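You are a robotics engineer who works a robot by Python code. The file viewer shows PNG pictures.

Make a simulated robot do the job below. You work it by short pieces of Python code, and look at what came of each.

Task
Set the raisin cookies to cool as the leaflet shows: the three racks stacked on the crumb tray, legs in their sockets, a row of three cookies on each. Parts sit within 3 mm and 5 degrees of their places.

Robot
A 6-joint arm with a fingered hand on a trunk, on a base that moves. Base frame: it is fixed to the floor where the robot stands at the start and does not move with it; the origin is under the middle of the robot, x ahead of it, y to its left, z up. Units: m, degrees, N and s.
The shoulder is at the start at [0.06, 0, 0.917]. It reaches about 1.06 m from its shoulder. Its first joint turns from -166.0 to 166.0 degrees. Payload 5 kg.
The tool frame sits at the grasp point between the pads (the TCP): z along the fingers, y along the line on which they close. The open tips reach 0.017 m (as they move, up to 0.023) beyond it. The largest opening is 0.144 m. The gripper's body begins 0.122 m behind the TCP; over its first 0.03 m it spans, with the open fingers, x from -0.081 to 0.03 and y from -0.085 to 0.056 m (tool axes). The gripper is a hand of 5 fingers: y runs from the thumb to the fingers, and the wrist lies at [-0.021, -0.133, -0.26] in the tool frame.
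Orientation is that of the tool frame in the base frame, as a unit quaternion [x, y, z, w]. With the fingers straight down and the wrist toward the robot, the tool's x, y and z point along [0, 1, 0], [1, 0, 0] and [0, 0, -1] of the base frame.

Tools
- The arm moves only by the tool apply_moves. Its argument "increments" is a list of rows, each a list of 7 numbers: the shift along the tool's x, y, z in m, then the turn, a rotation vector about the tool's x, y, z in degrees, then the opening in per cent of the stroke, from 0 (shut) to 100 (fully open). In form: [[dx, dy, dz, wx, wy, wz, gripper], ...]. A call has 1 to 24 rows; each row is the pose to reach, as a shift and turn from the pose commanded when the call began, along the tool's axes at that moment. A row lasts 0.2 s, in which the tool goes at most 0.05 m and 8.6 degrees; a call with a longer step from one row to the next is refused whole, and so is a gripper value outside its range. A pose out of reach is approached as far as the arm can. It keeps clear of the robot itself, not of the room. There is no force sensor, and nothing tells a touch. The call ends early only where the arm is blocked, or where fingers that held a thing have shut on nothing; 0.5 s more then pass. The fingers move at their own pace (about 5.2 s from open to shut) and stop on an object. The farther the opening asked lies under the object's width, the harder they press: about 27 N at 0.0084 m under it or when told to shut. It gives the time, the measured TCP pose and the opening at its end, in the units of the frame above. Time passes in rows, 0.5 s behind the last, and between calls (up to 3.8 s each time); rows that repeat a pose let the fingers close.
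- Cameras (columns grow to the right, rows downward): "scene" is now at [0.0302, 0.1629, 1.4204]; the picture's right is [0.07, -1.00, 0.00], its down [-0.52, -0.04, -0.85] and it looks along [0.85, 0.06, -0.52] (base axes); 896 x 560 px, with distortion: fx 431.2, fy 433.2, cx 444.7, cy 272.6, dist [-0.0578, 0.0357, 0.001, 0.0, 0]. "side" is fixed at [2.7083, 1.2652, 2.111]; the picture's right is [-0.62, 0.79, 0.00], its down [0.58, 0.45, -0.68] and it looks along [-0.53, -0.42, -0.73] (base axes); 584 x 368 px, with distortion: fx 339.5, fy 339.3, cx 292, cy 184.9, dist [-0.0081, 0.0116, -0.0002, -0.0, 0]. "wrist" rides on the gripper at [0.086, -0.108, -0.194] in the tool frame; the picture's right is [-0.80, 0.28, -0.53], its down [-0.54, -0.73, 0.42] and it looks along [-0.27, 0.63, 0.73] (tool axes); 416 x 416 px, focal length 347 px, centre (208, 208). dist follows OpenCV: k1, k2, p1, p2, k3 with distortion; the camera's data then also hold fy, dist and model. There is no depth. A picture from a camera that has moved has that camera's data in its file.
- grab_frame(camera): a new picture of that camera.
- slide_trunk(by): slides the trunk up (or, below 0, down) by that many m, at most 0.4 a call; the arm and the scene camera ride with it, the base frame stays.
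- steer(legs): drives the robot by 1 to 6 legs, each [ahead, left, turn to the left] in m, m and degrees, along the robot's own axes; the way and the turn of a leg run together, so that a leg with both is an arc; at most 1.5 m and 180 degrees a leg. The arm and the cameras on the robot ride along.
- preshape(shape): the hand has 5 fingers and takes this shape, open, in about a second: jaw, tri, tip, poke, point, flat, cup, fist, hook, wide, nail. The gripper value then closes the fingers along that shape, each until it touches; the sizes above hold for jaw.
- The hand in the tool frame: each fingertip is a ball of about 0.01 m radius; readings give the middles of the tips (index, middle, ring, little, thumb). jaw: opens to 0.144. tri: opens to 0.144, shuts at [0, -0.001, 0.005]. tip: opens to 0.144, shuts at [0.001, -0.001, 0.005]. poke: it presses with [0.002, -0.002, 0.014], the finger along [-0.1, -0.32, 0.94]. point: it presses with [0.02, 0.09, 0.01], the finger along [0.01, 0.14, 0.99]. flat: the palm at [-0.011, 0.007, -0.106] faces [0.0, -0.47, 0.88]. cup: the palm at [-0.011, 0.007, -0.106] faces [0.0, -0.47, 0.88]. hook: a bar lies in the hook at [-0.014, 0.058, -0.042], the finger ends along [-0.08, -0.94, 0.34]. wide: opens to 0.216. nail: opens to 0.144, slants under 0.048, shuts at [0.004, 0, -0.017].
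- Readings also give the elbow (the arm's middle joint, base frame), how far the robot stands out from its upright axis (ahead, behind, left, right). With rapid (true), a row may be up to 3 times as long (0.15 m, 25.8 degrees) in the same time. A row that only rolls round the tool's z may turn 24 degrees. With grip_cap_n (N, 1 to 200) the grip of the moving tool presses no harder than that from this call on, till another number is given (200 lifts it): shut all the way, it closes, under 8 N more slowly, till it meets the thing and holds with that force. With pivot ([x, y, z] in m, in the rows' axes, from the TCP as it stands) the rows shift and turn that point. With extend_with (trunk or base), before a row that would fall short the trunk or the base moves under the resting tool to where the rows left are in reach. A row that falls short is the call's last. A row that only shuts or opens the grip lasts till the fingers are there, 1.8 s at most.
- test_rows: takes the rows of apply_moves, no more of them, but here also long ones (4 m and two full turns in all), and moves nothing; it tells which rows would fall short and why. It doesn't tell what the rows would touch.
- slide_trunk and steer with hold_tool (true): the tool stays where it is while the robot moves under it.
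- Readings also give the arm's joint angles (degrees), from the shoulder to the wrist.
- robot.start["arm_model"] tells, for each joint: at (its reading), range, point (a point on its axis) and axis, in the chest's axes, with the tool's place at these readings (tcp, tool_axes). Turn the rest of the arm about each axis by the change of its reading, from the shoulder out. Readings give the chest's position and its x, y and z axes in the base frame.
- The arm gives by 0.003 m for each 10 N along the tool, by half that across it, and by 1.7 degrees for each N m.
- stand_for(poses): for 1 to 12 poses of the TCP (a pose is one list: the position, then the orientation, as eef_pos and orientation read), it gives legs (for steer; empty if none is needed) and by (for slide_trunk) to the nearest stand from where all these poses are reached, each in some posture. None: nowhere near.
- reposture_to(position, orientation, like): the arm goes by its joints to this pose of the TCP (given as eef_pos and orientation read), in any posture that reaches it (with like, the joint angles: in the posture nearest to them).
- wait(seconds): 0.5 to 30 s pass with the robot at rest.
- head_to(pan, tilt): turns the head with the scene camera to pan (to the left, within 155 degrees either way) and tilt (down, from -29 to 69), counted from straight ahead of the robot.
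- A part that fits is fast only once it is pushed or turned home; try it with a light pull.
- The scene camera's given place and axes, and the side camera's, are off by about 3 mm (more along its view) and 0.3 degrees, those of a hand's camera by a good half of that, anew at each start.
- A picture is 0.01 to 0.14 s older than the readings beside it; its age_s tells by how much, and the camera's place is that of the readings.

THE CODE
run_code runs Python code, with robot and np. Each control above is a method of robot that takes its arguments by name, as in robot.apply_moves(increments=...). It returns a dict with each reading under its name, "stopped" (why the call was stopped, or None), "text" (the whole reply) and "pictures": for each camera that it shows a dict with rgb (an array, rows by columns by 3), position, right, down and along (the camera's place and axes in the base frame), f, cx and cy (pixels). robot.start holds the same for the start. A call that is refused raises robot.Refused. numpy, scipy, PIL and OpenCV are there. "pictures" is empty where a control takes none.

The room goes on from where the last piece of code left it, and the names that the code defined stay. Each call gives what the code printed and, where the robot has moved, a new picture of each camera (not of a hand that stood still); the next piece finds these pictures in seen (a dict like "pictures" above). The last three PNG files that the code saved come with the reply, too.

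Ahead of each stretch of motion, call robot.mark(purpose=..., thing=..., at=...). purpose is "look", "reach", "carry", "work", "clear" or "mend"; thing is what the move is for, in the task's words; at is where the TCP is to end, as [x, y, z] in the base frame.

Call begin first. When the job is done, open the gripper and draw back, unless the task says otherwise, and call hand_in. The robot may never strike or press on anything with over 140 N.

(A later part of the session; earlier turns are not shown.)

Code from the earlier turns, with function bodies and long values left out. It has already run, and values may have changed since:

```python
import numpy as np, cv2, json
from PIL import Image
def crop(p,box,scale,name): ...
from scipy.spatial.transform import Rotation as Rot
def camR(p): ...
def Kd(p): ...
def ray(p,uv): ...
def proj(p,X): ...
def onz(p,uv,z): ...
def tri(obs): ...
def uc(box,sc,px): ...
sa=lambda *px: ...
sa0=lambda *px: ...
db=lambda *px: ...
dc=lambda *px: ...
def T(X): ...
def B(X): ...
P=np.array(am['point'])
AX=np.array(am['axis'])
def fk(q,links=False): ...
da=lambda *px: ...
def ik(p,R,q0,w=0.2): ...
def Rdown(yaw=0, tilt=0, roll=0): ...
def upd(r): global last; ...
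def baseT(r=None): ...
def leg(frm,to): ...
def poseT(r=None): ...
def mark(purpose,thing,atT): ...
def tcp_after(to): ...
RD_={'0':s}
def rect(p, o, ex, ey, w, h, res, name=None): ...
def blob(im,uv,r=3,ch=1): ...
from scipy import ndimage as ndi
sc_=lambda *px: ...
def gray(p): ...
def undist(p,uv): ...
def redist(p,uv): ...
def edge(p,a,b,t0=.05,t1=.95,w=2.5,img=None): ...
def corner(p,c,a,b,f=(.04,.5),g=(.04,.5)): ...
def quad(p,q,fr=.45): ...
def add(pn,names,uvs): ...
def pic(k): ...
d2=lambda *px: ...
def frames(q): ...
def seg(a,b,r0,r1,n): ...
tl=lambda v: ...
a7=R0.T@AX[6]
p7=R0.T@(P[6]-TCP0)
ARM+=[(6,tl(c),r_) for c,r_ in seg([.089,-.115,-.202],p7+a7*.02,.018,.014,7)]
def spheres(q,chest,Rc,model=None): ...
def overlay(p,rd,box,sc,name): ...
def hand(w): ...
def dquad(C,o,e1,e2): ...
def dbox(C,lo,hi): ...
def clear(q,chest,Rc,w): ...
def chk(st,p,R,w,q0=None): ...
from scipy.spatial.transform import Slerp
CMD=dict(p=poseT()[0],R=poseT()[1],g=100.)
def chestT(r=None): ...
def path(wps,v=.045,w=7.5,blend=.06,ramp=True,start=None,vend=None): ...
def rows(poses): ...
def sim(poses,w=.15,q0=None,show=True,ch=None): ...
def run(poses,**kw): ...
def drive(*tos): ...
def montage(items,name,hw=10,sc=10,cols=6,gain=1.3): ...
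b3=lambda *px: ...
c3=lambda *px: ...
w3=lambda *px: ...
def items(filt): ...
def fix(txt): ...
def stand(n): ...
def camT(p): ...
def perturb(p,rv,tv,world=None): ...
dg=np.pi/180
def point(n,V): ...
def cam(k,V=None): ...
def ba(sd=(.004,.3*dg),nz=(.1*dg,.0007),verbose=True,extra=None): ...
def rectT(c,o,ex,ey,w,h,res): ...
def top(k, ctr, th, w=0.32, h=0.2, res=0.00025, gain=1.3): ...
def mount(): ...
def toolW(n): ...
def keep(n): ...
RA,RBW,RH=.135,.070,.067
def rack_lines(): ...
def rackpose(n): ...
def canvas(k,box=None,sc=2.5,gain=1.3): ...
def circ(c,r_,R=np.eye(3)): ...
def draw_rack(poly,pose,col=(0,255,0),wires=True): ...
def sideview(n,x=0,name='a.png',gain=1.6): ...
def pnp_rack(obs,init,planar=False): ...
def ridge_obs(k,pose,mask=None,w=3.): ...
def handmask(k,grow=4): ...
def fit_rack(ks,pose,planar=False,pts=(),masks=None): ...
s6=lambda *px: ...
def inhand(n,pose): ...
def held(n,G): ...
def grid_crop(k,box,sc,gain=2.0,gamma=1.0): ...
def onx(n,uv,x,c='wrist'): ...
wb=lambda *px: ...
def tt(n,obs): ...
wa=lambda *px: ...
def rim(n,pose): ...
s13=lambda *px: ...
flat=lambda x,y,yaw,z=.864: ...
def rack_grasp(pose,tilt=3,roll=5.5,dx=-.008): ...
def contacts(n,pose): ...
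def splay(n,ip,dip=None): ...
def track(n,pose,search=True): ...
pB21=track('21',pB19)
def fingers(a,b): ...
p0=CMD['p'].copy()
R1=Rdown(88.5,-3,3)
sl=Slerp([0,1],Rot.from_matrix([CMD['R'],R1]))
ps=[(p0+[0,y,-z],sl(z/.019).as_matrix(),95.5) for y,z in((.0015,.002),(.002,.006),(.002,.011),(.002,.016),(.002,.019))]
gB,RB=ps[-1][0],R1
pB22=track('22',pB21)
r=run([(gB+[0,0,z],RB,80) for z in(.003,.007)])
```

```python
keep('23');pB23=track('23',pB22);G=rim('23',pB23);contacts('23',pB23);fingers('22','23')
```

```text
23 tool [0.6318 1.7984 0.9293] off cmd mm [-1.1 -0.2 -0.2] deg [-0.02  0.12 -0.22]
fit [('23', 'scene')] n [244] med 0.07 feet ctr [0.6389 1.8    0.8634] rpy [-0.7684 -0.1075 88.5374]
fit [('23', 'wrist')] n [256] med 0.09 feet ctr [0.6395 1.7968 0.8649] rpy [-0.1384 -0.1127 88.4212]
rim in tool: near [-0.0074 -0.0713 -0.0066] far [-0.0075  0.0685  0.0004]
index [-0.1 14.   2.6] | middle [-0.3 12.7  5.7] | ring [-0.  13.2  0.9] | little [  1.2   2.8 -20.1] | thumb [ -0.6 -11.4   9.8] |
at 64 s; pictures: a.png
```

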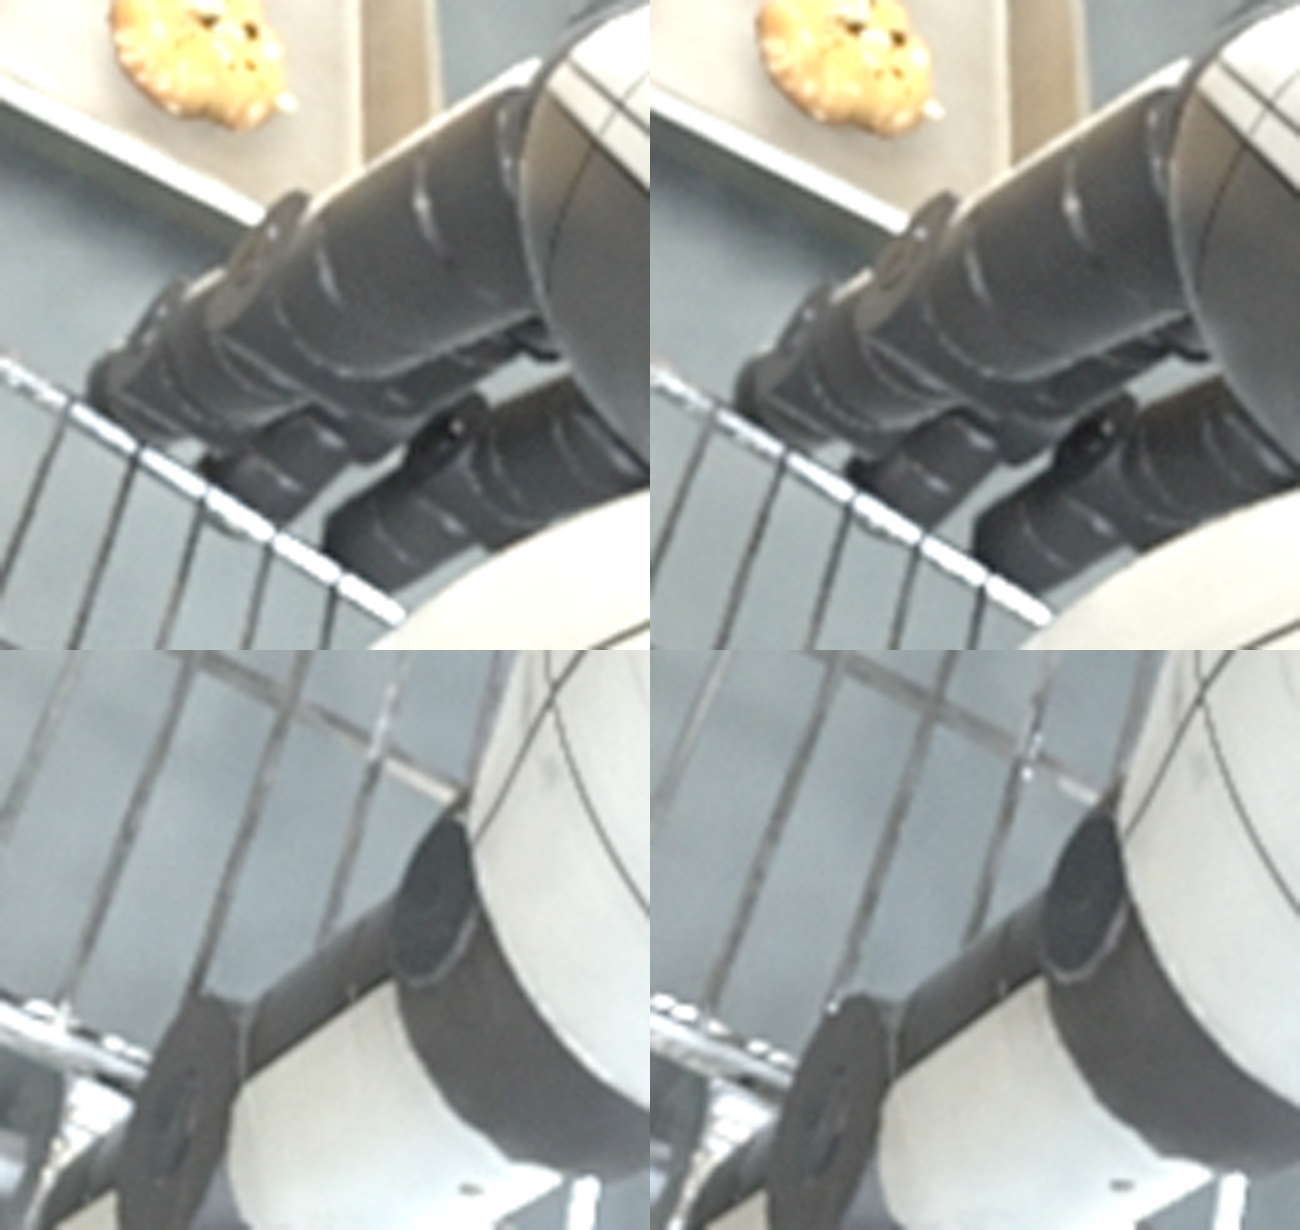

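```python
r=run([(gB+[0,0,z],RB,80) for z in(.009,.011,.013,.015)]);print(r['fingertips'])
```

```text
t 65.5 at [0.6326 1.7977 0.9368] err mm [-0.3 -1.  -0.7] deg [-0.14 -0.01 -0.16] w 0.1374 q [-17.7, 23.2, 0.0, 118.1, 46.8, 52.8, -131.3] chest z 1.1754
[[0.0083, 0.0815, 0.0052], [-0.0161, 0.0812, 0.0056], [-0.0392, 0.0818, -0.0005], [-0.0601, 0.0714, -0.0228], [0.0006, -0.0828, 0.0036]]
at 66 s; pictures: scene, wrist, side
```

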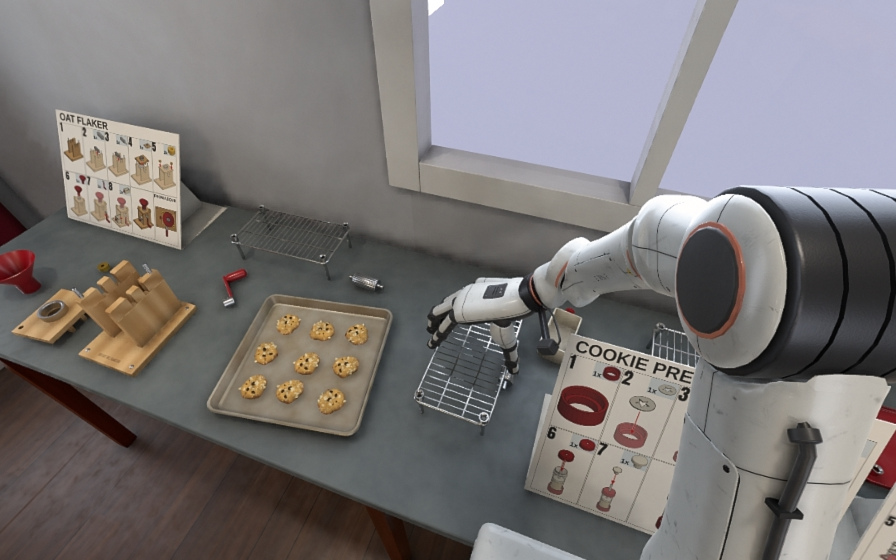

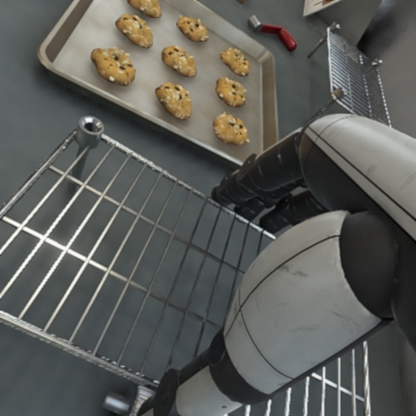

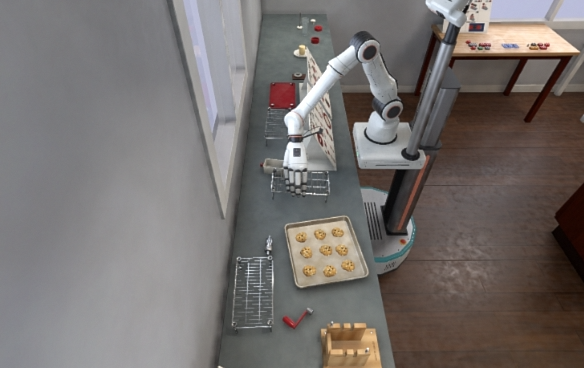

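```python
keep('24');pB24=track('24',held('24',G));G=rim('24',pB24);contacts('24',pB24);fingers('23','24')
```

```text
24 tool [0.6322 1.7975 0.9372] off cmd mm [-0.7 -1.1 -0.3] deg [-0.14 -0.1  -0.11]
fit [('24', 'scene')] n [261] med 0.08 feet ctr [0.6417 1.7987 0.8715] rpy [-3.1964  0.4402 88.4905]
fit [('24', 'wrist')] n [263] med 0.09 feet ctr [0.6431 1.7955 0.8729] rpy [-2.7982  0.322  88.522 ]
rim in tool: near [-0.0075 -0.0711 -0.0069] far [-0.0076  0.0687  0.0009]
index [-0.2 12.9  2.7] | middle [-0.5 12.5  5.5] | ring [-0.1 13.   1.7] | little [  1.8   2.5 -18.3] | thumb [ -1.  -11.6   9.6] |
at 66 s; pictures: a.png
```

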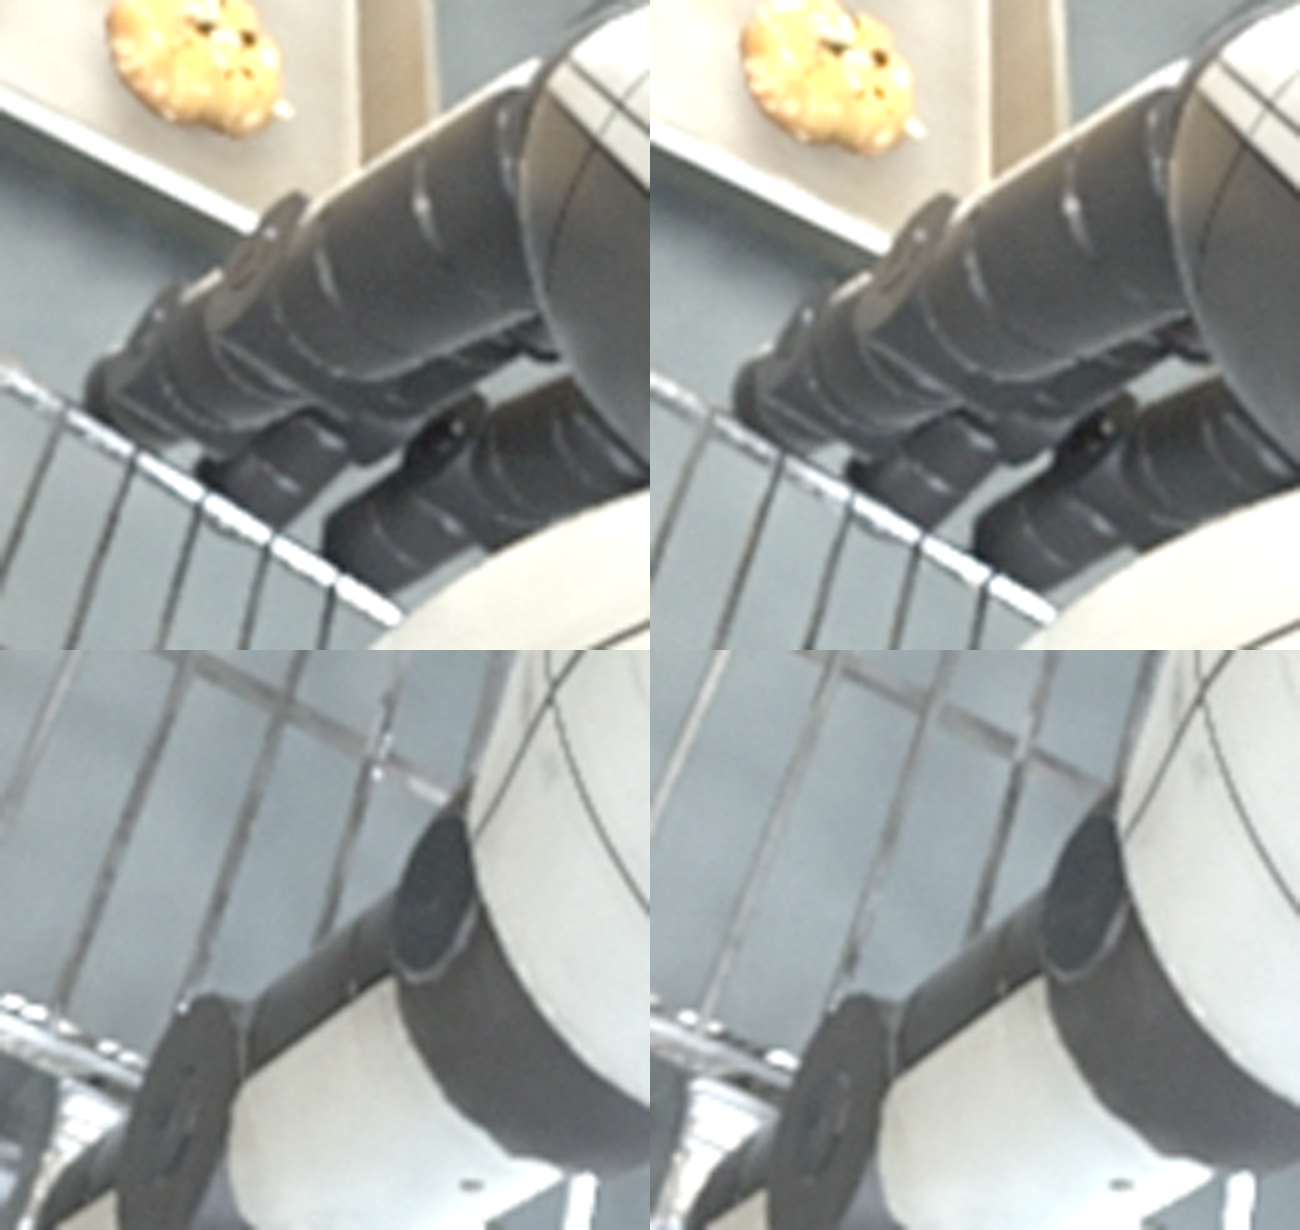

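```python
R1=Rdown(88.5,-0.3,4);sl=Slerp([0,1],Rot.from_matrix([RB,R1]))
mark('mend','rack',gB-[0,0,.004])
r=run([(gB+[0,0,z],RB,80) for z in(.009,.004)])
ps=[(gB+[0,0,.004-.008*t],sl(t).as_matrix(),80) for t in(.25,.5,.75,1)]
r=run(ps,grip_cap_n=2);print(r['fingertips'])
gB,RB=ps[-1][0],R1
```

```text
t 66.2 at [0.633  1.7976 0.9299] err mm [ 0.2 -1.1  3.4] deg [-0.04  0.04 -0.32] w 0.1375 q [-17.6, 24.6, 0.0, 117.8, 48.1, 52.4, -132.7] chest z 1.1756
t 67.5 at [0.6329 1.7991 0.9248] err mm [0.1 0.4 6.3] deg [ 0.25 -0.01 -0.21] w 0.1422 q [-18.8, 25.3, 0.0, 116.4, 44.7, 51.4, -127.7] chest z 1.1755
[[0.0071, 0.0834, 0.0038], [-0.0157, 0.0802, 0.0053], [-0.0396, 0.0806, -0.0002], [-0.0601, 0.0714, -0.0228], [-0.0003, -0.0844, 0.0023]]
at 67 s; pictures: scene, wrist, side
```

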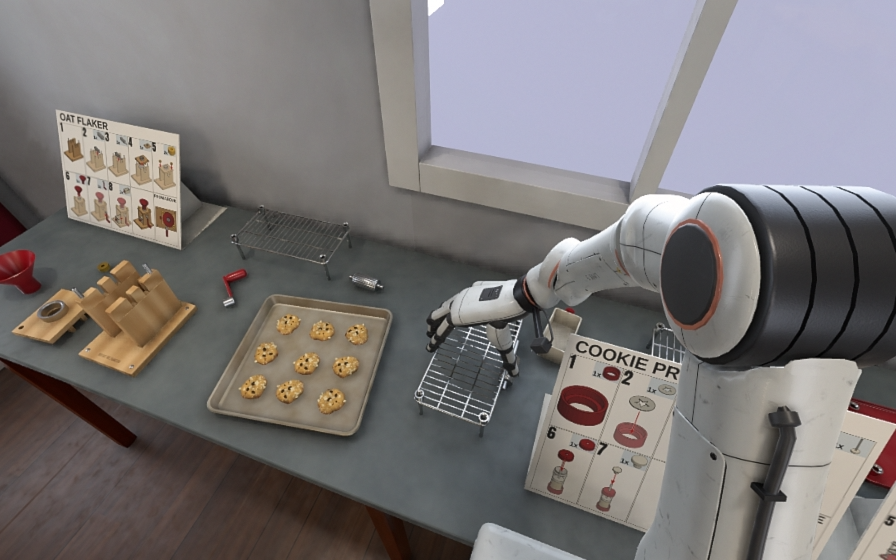

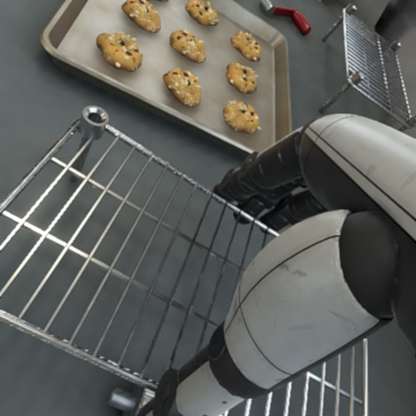

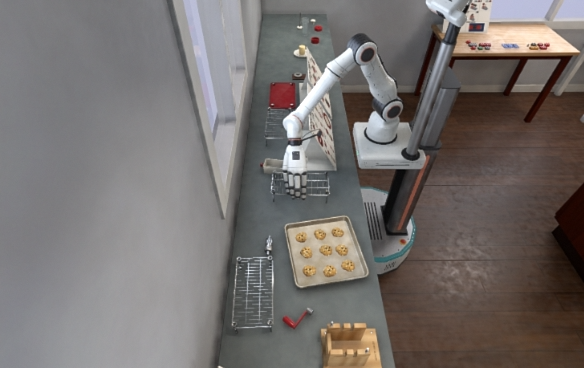

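```python
keep('25');pB25=track('25',pB22);G=rim('25',pB25);contacts('25',pB25);fingers('24','25')
```

```text
25 tool [0.6343 1.798  0.9249] off cmd mm [ 1.5 -0.7  6.4] deg [ 0.2   0.08 -0.23]
fit [('25', 'scene')] n [222] med 0.08 feet ctr [0.6392 1.7998 0.8617] rpy [-0.2482 -0.1579 88.4431]
fit [('25', 'wrist')] n [248] med 0.12 feet ctr [0.642  1.7957 0.8644] rpy [ 0.2314  0.0124 88.3904]
rim in tool: near [-0.0076 -0.072  -0.0078] far [-0.0074  0.068  -0.0065]
index [-0.6 15.4  9.3] | middle [-0.8 12.2 12.3] | ring [-0.5 12.5  8.4] | little [  0.9   3.3 -12.7] | thumb [ -0.7 -12.4   9.5] |
at 67 s; pictures: a.png
```

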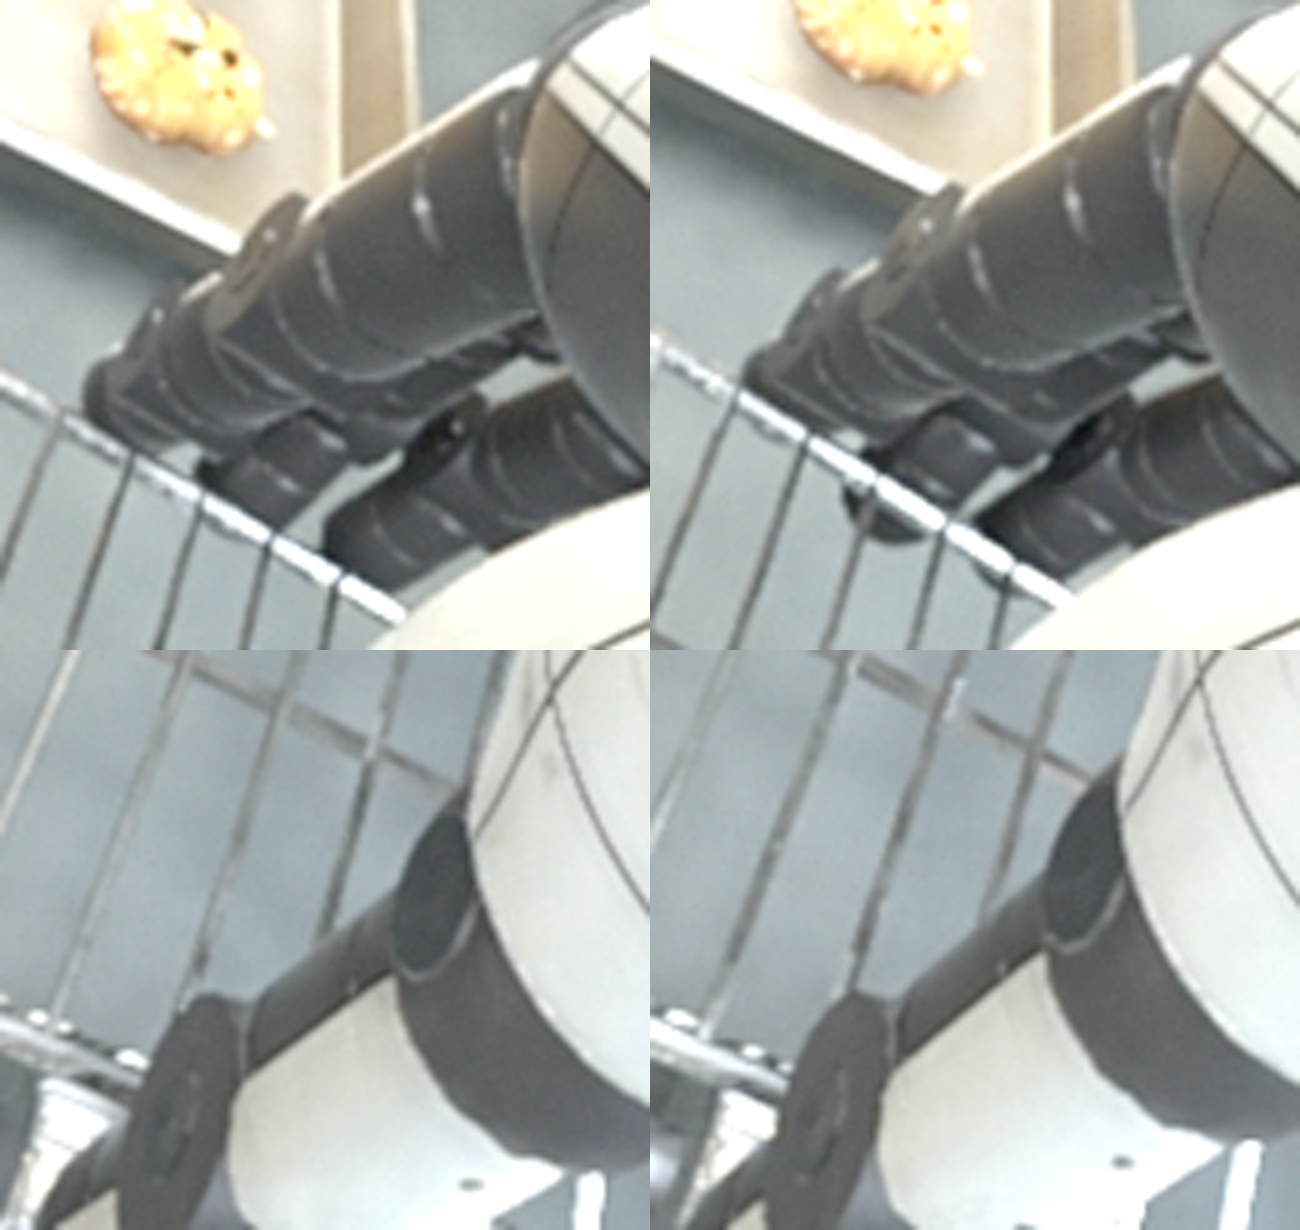

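```python
mark('carry','rack',[.741,.951,.935])
r=run([(gB+[0,0,z],RB,80) for z in(0,.001,.004,.008,.011,.012)],grip_cap_n=14);print(r['fingertips'])
```

```text
t 68.9 at [0.6318 1.7984 0.9305] err mm [-1.  -0.3  0. ] deg [-0.37 -0.04 -0.24] w 0.1376 q [-19.0, 24.4, 0.0, 116.4, 43.2, 51.7, -126.1] chest z 1.1754
[[0.0071, 0.0834, 0.0038], [-0.0166, 0.0797, 0.0057], [-0.0396, 0.0806, -0.0002], [-0.0601, 0.0714, -0.0228], [0.0015, -0.0821, 0.003]]
at 69 s; pictures: scene, wrist, side
```

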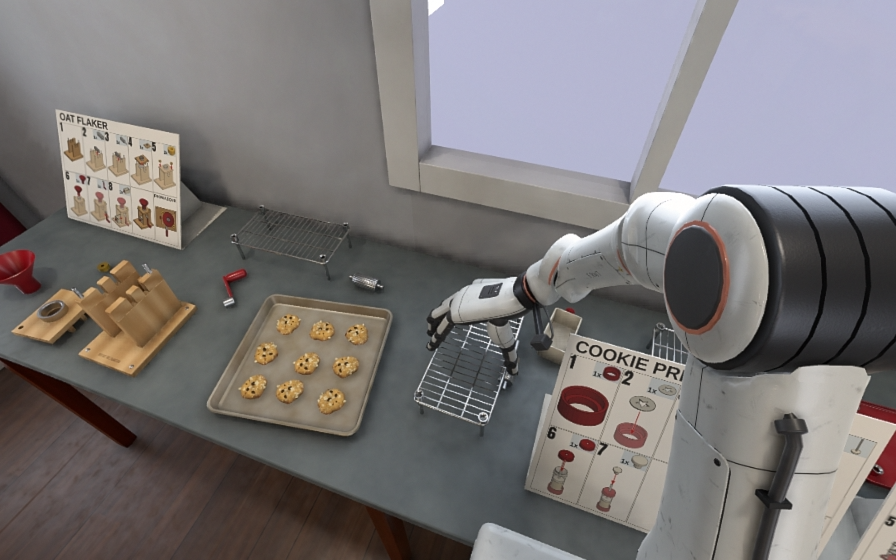

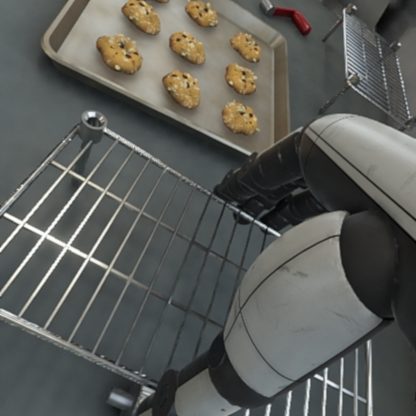

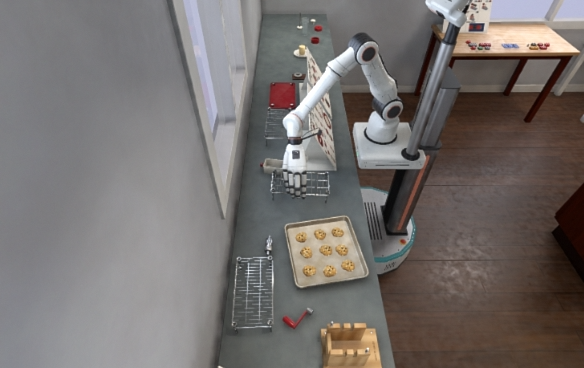

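```python
keep('26');pB26=track('26',held('26',G));G=rim('26',pB26);contacts('26',pB26);fingers('25','26')
```

```text
26 tool [0.6337 1.7981 0.9314] off cmd mm [ 0.9 -0.6  0.9] deg [-0.39 -0.04 -0.21]
fit [('26', 'scene')] n [252] med 0.08 feet ctr [0.6409 1.7987 0.8675] rpy [-2.1786  0.9125 88.1451]
fit [('26', 'wrist')] n [244] med 0.11 feet ctr [0.6437 1.7955 0.8702] rpy [-1.9311  0.9427 88.0607]
rim in tool: near [-0.007  -0.0712 -0.0073] far [-0.0077  0.0688 -0.0053]
index [-0.8 14.6  7.5] | middle [-1.3 11.  11.8] | ring [-0.9 11.9  8.3] | little [  1.2   2.8 -12. ] | thumb [ -0.9 -10.9   9.4] |
at 69 s; pictures: a.png
```

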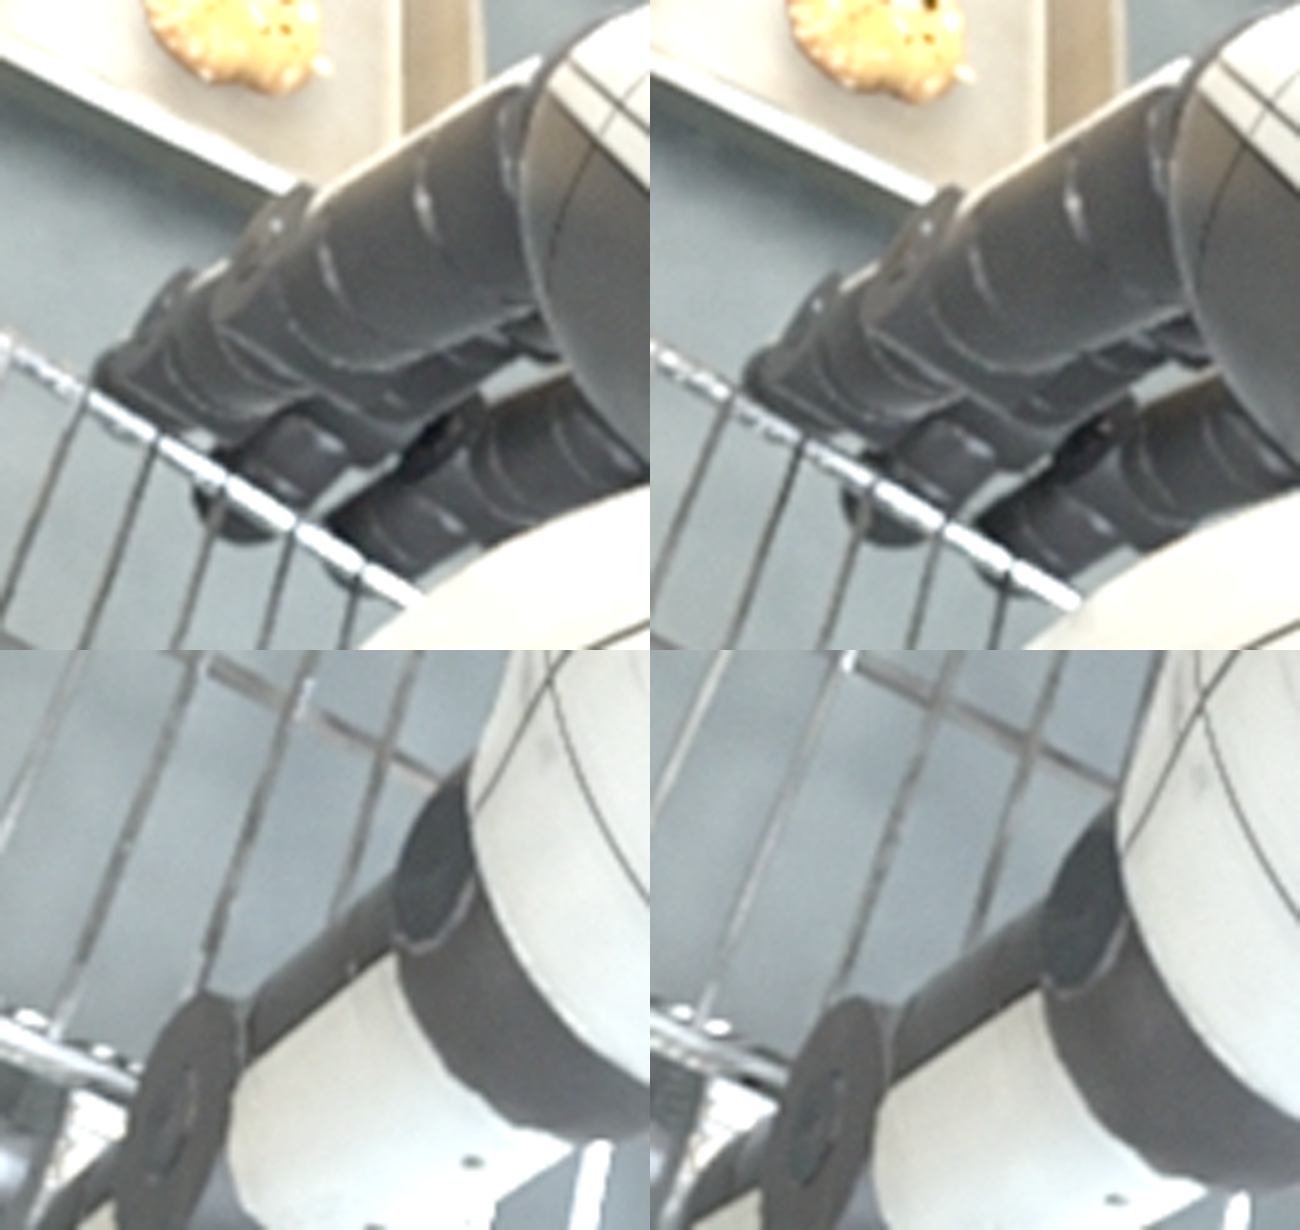

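```python
r=run([(gB+[0,0,z],RB,80) for z in(.016,.021,.026,.029)]);print(r['fingertips'])
```

```text
t 70.0 at [0.6336 1.7985 0.9494] err mm [ 0.8 -0.2  1.9] deg [-0.21 -0.1  -0.24] w 0.1364 q [-19.0, 22.2, 0.0, 116.2, 40.9, 53.2, -123.8] chest z 1.1754
[[0.0093, 0.0821, 0.0039], [-0.0151, 0.0794, 0.0058], [-0.0396, 0.0806, -0.0002], [-0.0601, 0.0714, -0.0228], [-0.0005, -0.0819, 0.0034]]
at 70 s; pictures: scene, wrist, side
```

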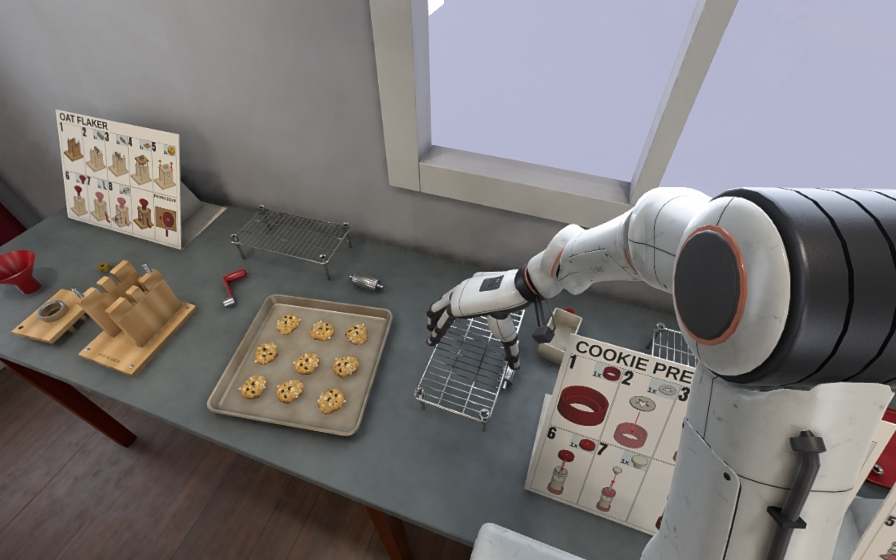

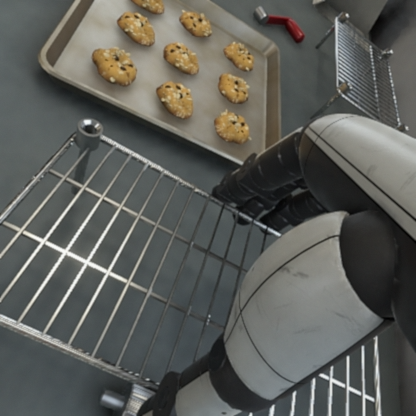

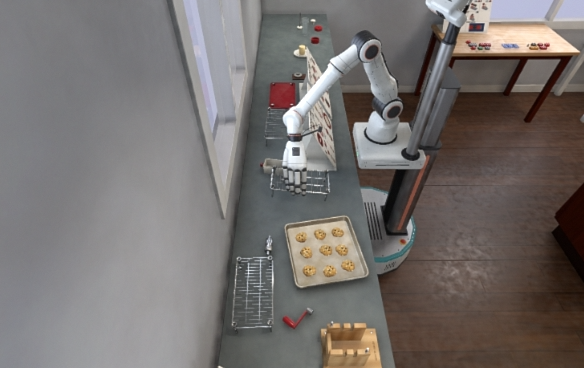

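```python
keep('27')
def track_held(n,G,rng=np.arange(-8,8.1,.5)):
    k=(n,'wrist');m=handmask(k);g=gray(pic(k));hp=np.minimum(np.abs(g-ndi.median_filter(g,13)),40)*m;hp=ndi.gaussian_filter(hp,1)
    X=np.vstack([np.linspace(u,v,80 if t!='x' else 20) for u,v,t in rack_lines()]);c=cam(k);p,R=held(n,G);ctr=p+R@[0,0,RH];best=None
    for a in rng:
        for b in(-1.5,0,1.5):
            for dz in(-.003,-.0015,0):
                for yaw in(-.7,0,.7):
                    R2=R@Rot.from_euler('xyz',[a,b,yaw],degrees=True).as_matrix();p2=ctr-R2@[0,0,RH-dz];uv=proj(c,p2+X@R2.T)
                    sc=ndi.map_coordinates(hp,[uv[:,1],uv[:,0]],order=1).mean()
                    if best is None or sc>best[0]: best=(sc,(p2,R2),(a,b,dz,yaw))
    print(best[0],best[2]);return fit_rack([k],best[1],masks={k:m})
pB27=track_held('27',G);_=fit_rack([('27','scene')],(pB27[0]-[.0015,-.0025,.002],pB27[1]));G=rim('27',pB27);contacts('27',pB27);fingers('26','27')
```

```text
27 tool [0.6333 1.7985 0.9489] off cmd mm [ 0.5 -0.2  1.4] deg [-0.22 -0.07 -0.18]
13.25489367580174 (np.float64(-3.5), 0, 0, 0.7)
fit [('27', 'wrist')] n [261] med 0.1 feet ctr [0.6467 1.7946 0.8875] rpy [-4.6402  1.4551 88.5045]
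fit [('27', 'scene')] n [268] med 0.11 feet ctr [0.6453 1.7975 0.8851] rpy [-5.0413  1.3378 88.5275]
rim in tool: near [-0.0078 -0.0717 -0.0079] far [-0.0076  0.0682 -0.0041]
index [-0.7 14.   5.3] | middle [-1.6 11.2 10.8] | ring [-1.2 12.2  8.5] | little [  1.6   2.9 -10.6] | thumb [ -1.6 -10.1   9.9] |
at 70 s; pictures: a.png
```

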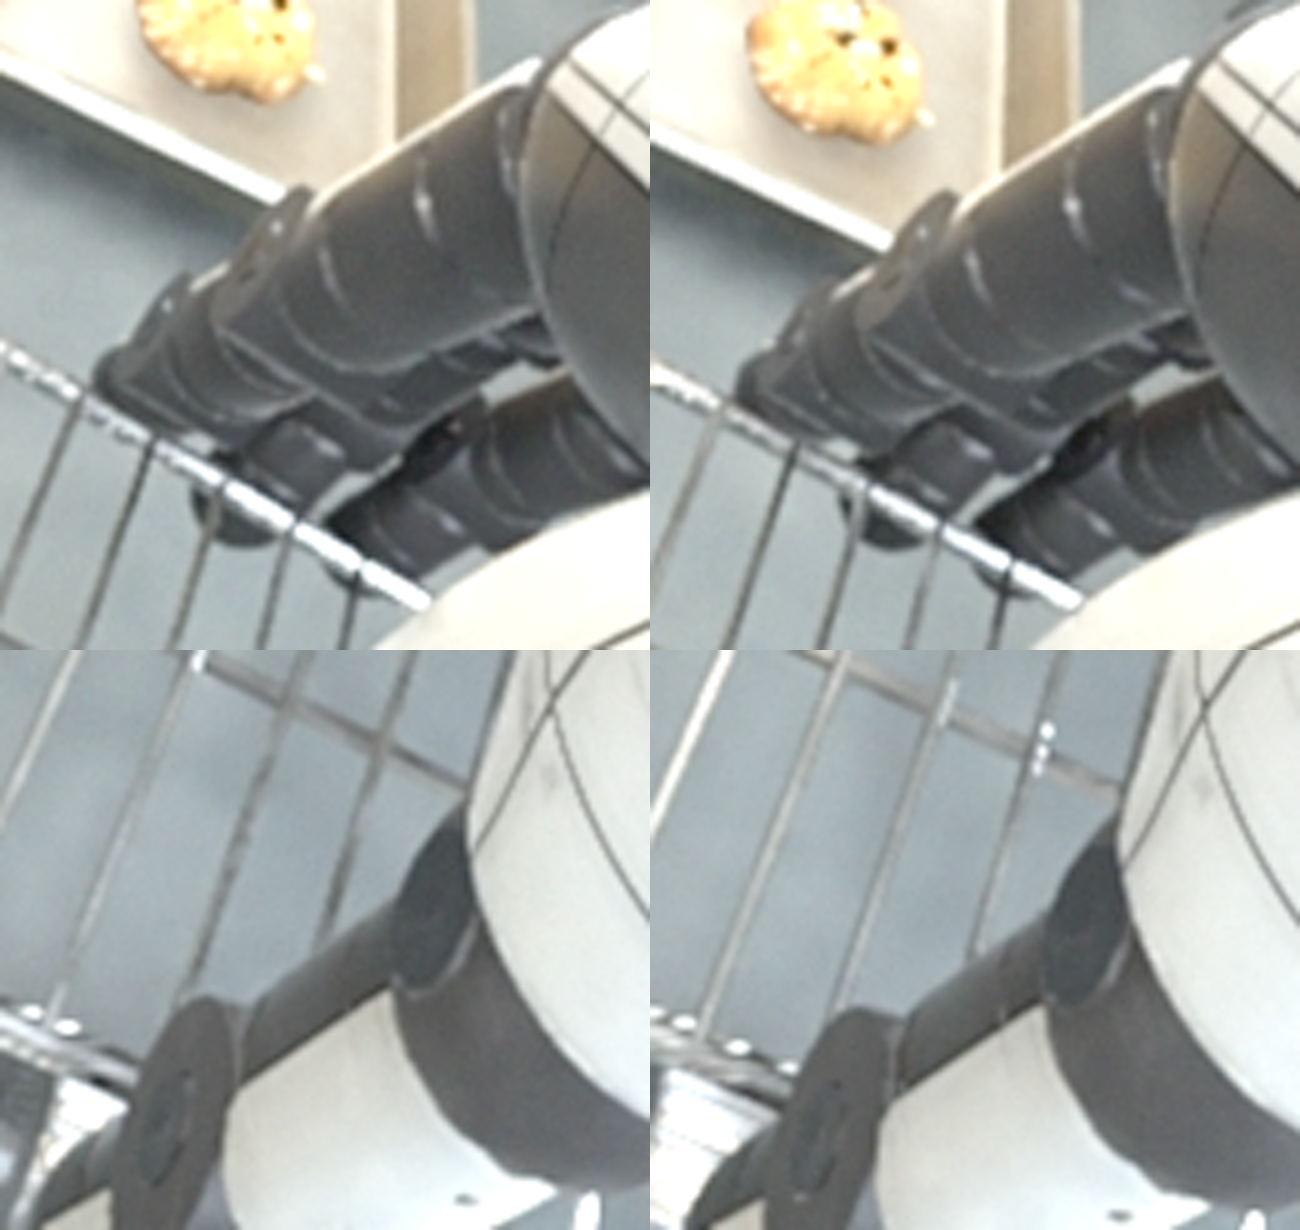

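```python
def tool_for(pose,G):
    R=pose[1]@G[1].T;return pose[0]-R@G[0],R
p1,R1=tool_for(flat(.68,1.835,80,.888),G)
ps=path([(p1,R1,80)],v=.014,w=2.5);q=sim(ps,w=.145,show=False)
r=run(ps);print(r['fingertips'])
```

```text
rows 6 min clear (0.036, 'pressleaf', 25, 0) max joint step 2.4 ik err 0.0 end q [ -20.   29.    0.  107.   43.   53. -113.]
t 71.7 at [0.6719 1.8378 0.9521] err mm [-0.1 -0.5  1.8] deg [-0.02  0.1  -0.08] w 0.1363 q [-20.3, 28.2, 0.0, 107.6, 42.9, 53.3, -113.2] chest z 1.1754
[[0.0093, 0.0821, 0.0039], [-0.0151, 0.0794, 0.0058], [-0.0396, 0.0806, -0.0002], [-0.0601, 0.0714, -0.0228], [-0.0005, -0.0819, 0.0034]]
at 72 s; pictures: scene, wrist, side
```

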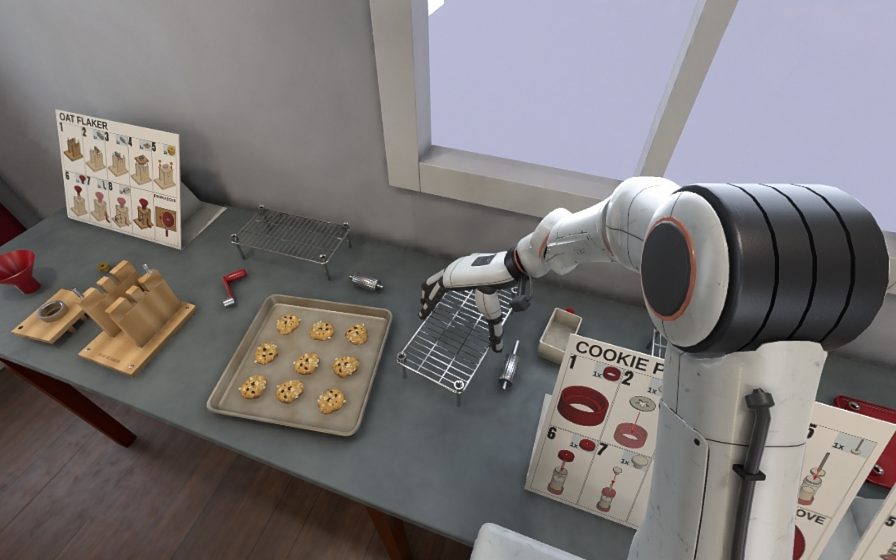

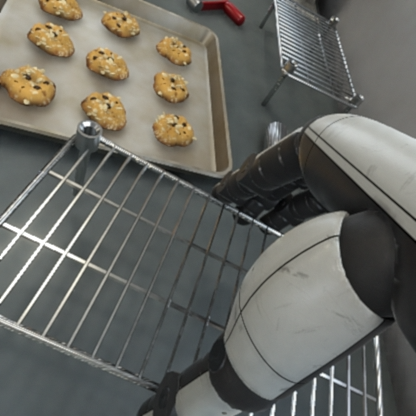

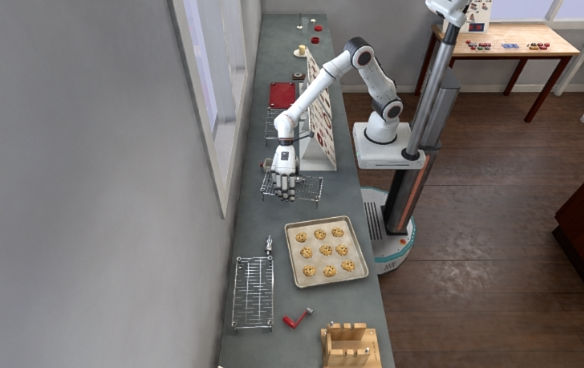

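```python
keep('28')
pB28=track_held('28',G);_=fit_rack([('28','scene')],(pB28[0]-[.0015,-.0025,.002],pB28[1]));G=rim('28',pB28);contacts('28',pB28);fingers('27','28')
```

```text
28 tool [0.6717 1.838  0.9513] off cmd mm [-0.3 -0.4  1. ] deg [-0.01  0.18 -0.15]
12.342822618779996 (np.float64(-1.0), 0, 0, 0)
fit [('28', 'wrist')] n [253] med 0.17 feet ctr [0.6807 1.8339 0.8894] rpy [-0.8558  0.2622 79.8774]
fit [('28', 'scene')] n [259] med 0.08 feet ctr [0.6793 1.8364 0.8876] rpy [-0.9144  0.2484 79.8771]
rim in tool: near [-0.0078 -0.0719 -0.0086] far [-0.0076  0.068  -0.0042]
index [-0.8 14.2  5.1] | middle [-1.8 11.3 11. ] | ring [-1.5 12.4  9.2] | little [ 1.6  3.  -9.4] | thumb [-1.8 -9.9 10.4] |
at 72 s; pictures: a.png
```

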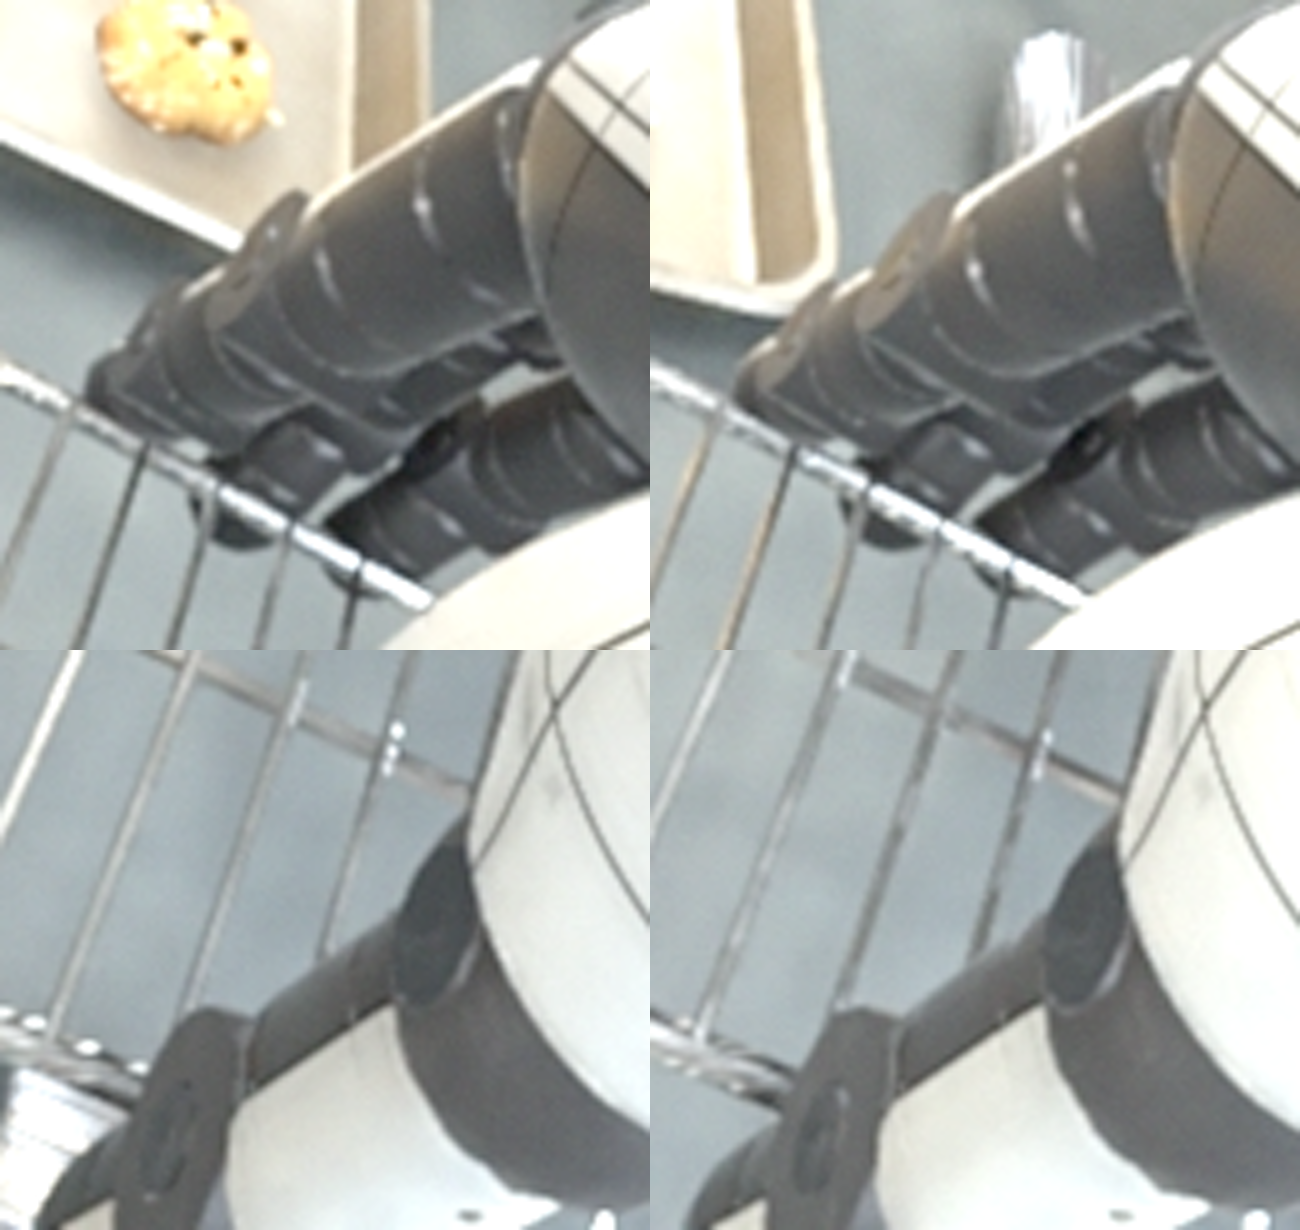

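```python
ARM0=list(ARM)
a6=AX[5]/np.linalg.norm(AX[5])
ARM=[(1,c,r_) for c,r_ in seg(P[1],P[3],.06,.06,6)]+[(3,c,r_) for c,r_ in seg(P[3],P[4],.06,.055,3)]+[(4,c,r_) for c,r_ in seg(P[4],P[5],.045,.036,8)]+[(5,P[5],.046)]
ARM+=[(6,tl(c),r_) for c,r_ in seg(p7-a7*.04,p7+a7*.06,.036,.034,6)]
ARM+=[(6,tl(c),r_) for c,r_ in seg([.089,-.115,-.202],p7+a7*.02,.016,.010,7)]
ims=[]
for n in('5','18','27','2'):
    rd=RD_[n];ch,Rc=chestT(rd);C,rr=spheres(rd['joint angles'],ch,Rc);c=cam((n,'scene'));u=proj(c,C[17])[0].astype(int)
    hw=75 if n!='2' else 100;x0=min(u[0]-hw,896-2*hw);y0=max(u[1]-hw+20,0)
    im,poly=canvas((n,'scene'),(x0,y0,x0+2*hw,y0+2*hw),300/hw,1.1)
    for cc,r_ in zip(C[12:25],rr[12:25]):
        v=cc-c['position'];poly(circ(cc,r_/np.sqrt(1-(r_/np.linalg.norm(v))**2),Rot.align_vectors([v],[[0,0,1]])[0].as_matrix()),(255,0,0) if r_==.046 else (0,200,0))
    ims.append(im)
Image.fromarray(np.vstack([np.hstack(ims[:2]),np.hstack(ims[2:])])).save('a.png')
ch,Rc=chestT()
for tl_ in(0,1.5,3):
    pose=flat(.741,.943,.5,.870);pose=(pose[0]+[0,0,.061*np.sin(tl_*dg)],pose[1]@Rot.from_euler('y',tl_,degrees=True).as_matrix())
    p,R=tool_for(pose,G);q=sim([(p,R,80)],q0=[57,58,0,57,21,60,-92]);print(spheres(q,ch,Rc)[0][[15,16,17,18,24]],clear(q,ch,Rc,.15))
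```

```text
0 [0.743 0.952 0.932] [ 58.  65.   0.  45.  23.  73. -94.] 0.0 (0.007, 'towerleaf', 18)
rows 1 min clear (0.007, 'towerleaf', 18, 0) max joint step 13.1 ik err 0.0 end q [ 58.  65.   0.  45.  23.  73. -94.]
[[0.5829 0.9188 1.1949]
 [0.6023 0.887  1.1809]
 [0.6023 0.887  1.1809]
 [0.6211 0.891  1.1578]
 [0.6215 1.0054 1.1425]] [(0.007, 'towerleaf', 18), (0.032, 'gus1', 31), (0.092, 'wall', 63), (0.17, 'pressleaf', 8), (0.22, 'gus2', 4)]
0 [0.745 0.952 0.934] [ 57.  66.   0.  43.  20.  74. -92.] 0.0 (0.014, 'towerleaf', 17)
rows 1 min clear (0.014, 'towerleaf', 17, 0) max joint step 14.4 ik err 0.0 end q [ 57.  66.   0.  43.  20.  74. -92.]
[[0.5906 0.919  1.1991]
 [0.6105 0.887  1.186 ]
 [0.6105 0.887  1.186 ]
 [0.6287 0.891  1.1624]
 [0.6287 1.0055 1.1471]] [(0.014, 'towerleaf', 17), (0.034, 'gus1', 31), (0.09, 'wall', 72), (0.166, 'pressleaf', 8), (0.214, 'gus2', 5)]
0 [0.746 0.952 0.935] [ 57.  67.   0.  41.  18.  76. -90.] 0.0 (0.022, 'towerleaf', 17)
rows 1 min clear (0.022, 'towerleaf', 17, 0) max joint step 16.4 ik err 0.0 end q [ 57.  67.   0.  41.  18.  76. -90.]
[[0.5984 0.9191 1.203 ]
 [0.6188 0.8871 1.1909]
 [0.6188 0.8871 1.1909]
 [0.6364 0.8911 1.1669]
 [0.636  1.0055 1.1515]] [(0.022, 'towerleaf', 17), (0.037, 'gus1', 31), (0.086, 'wall', 72), (0.162, 'pressleaf', 8), (0.207, 'gus2', 5)]
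at 72 s; pictures: a.png
```

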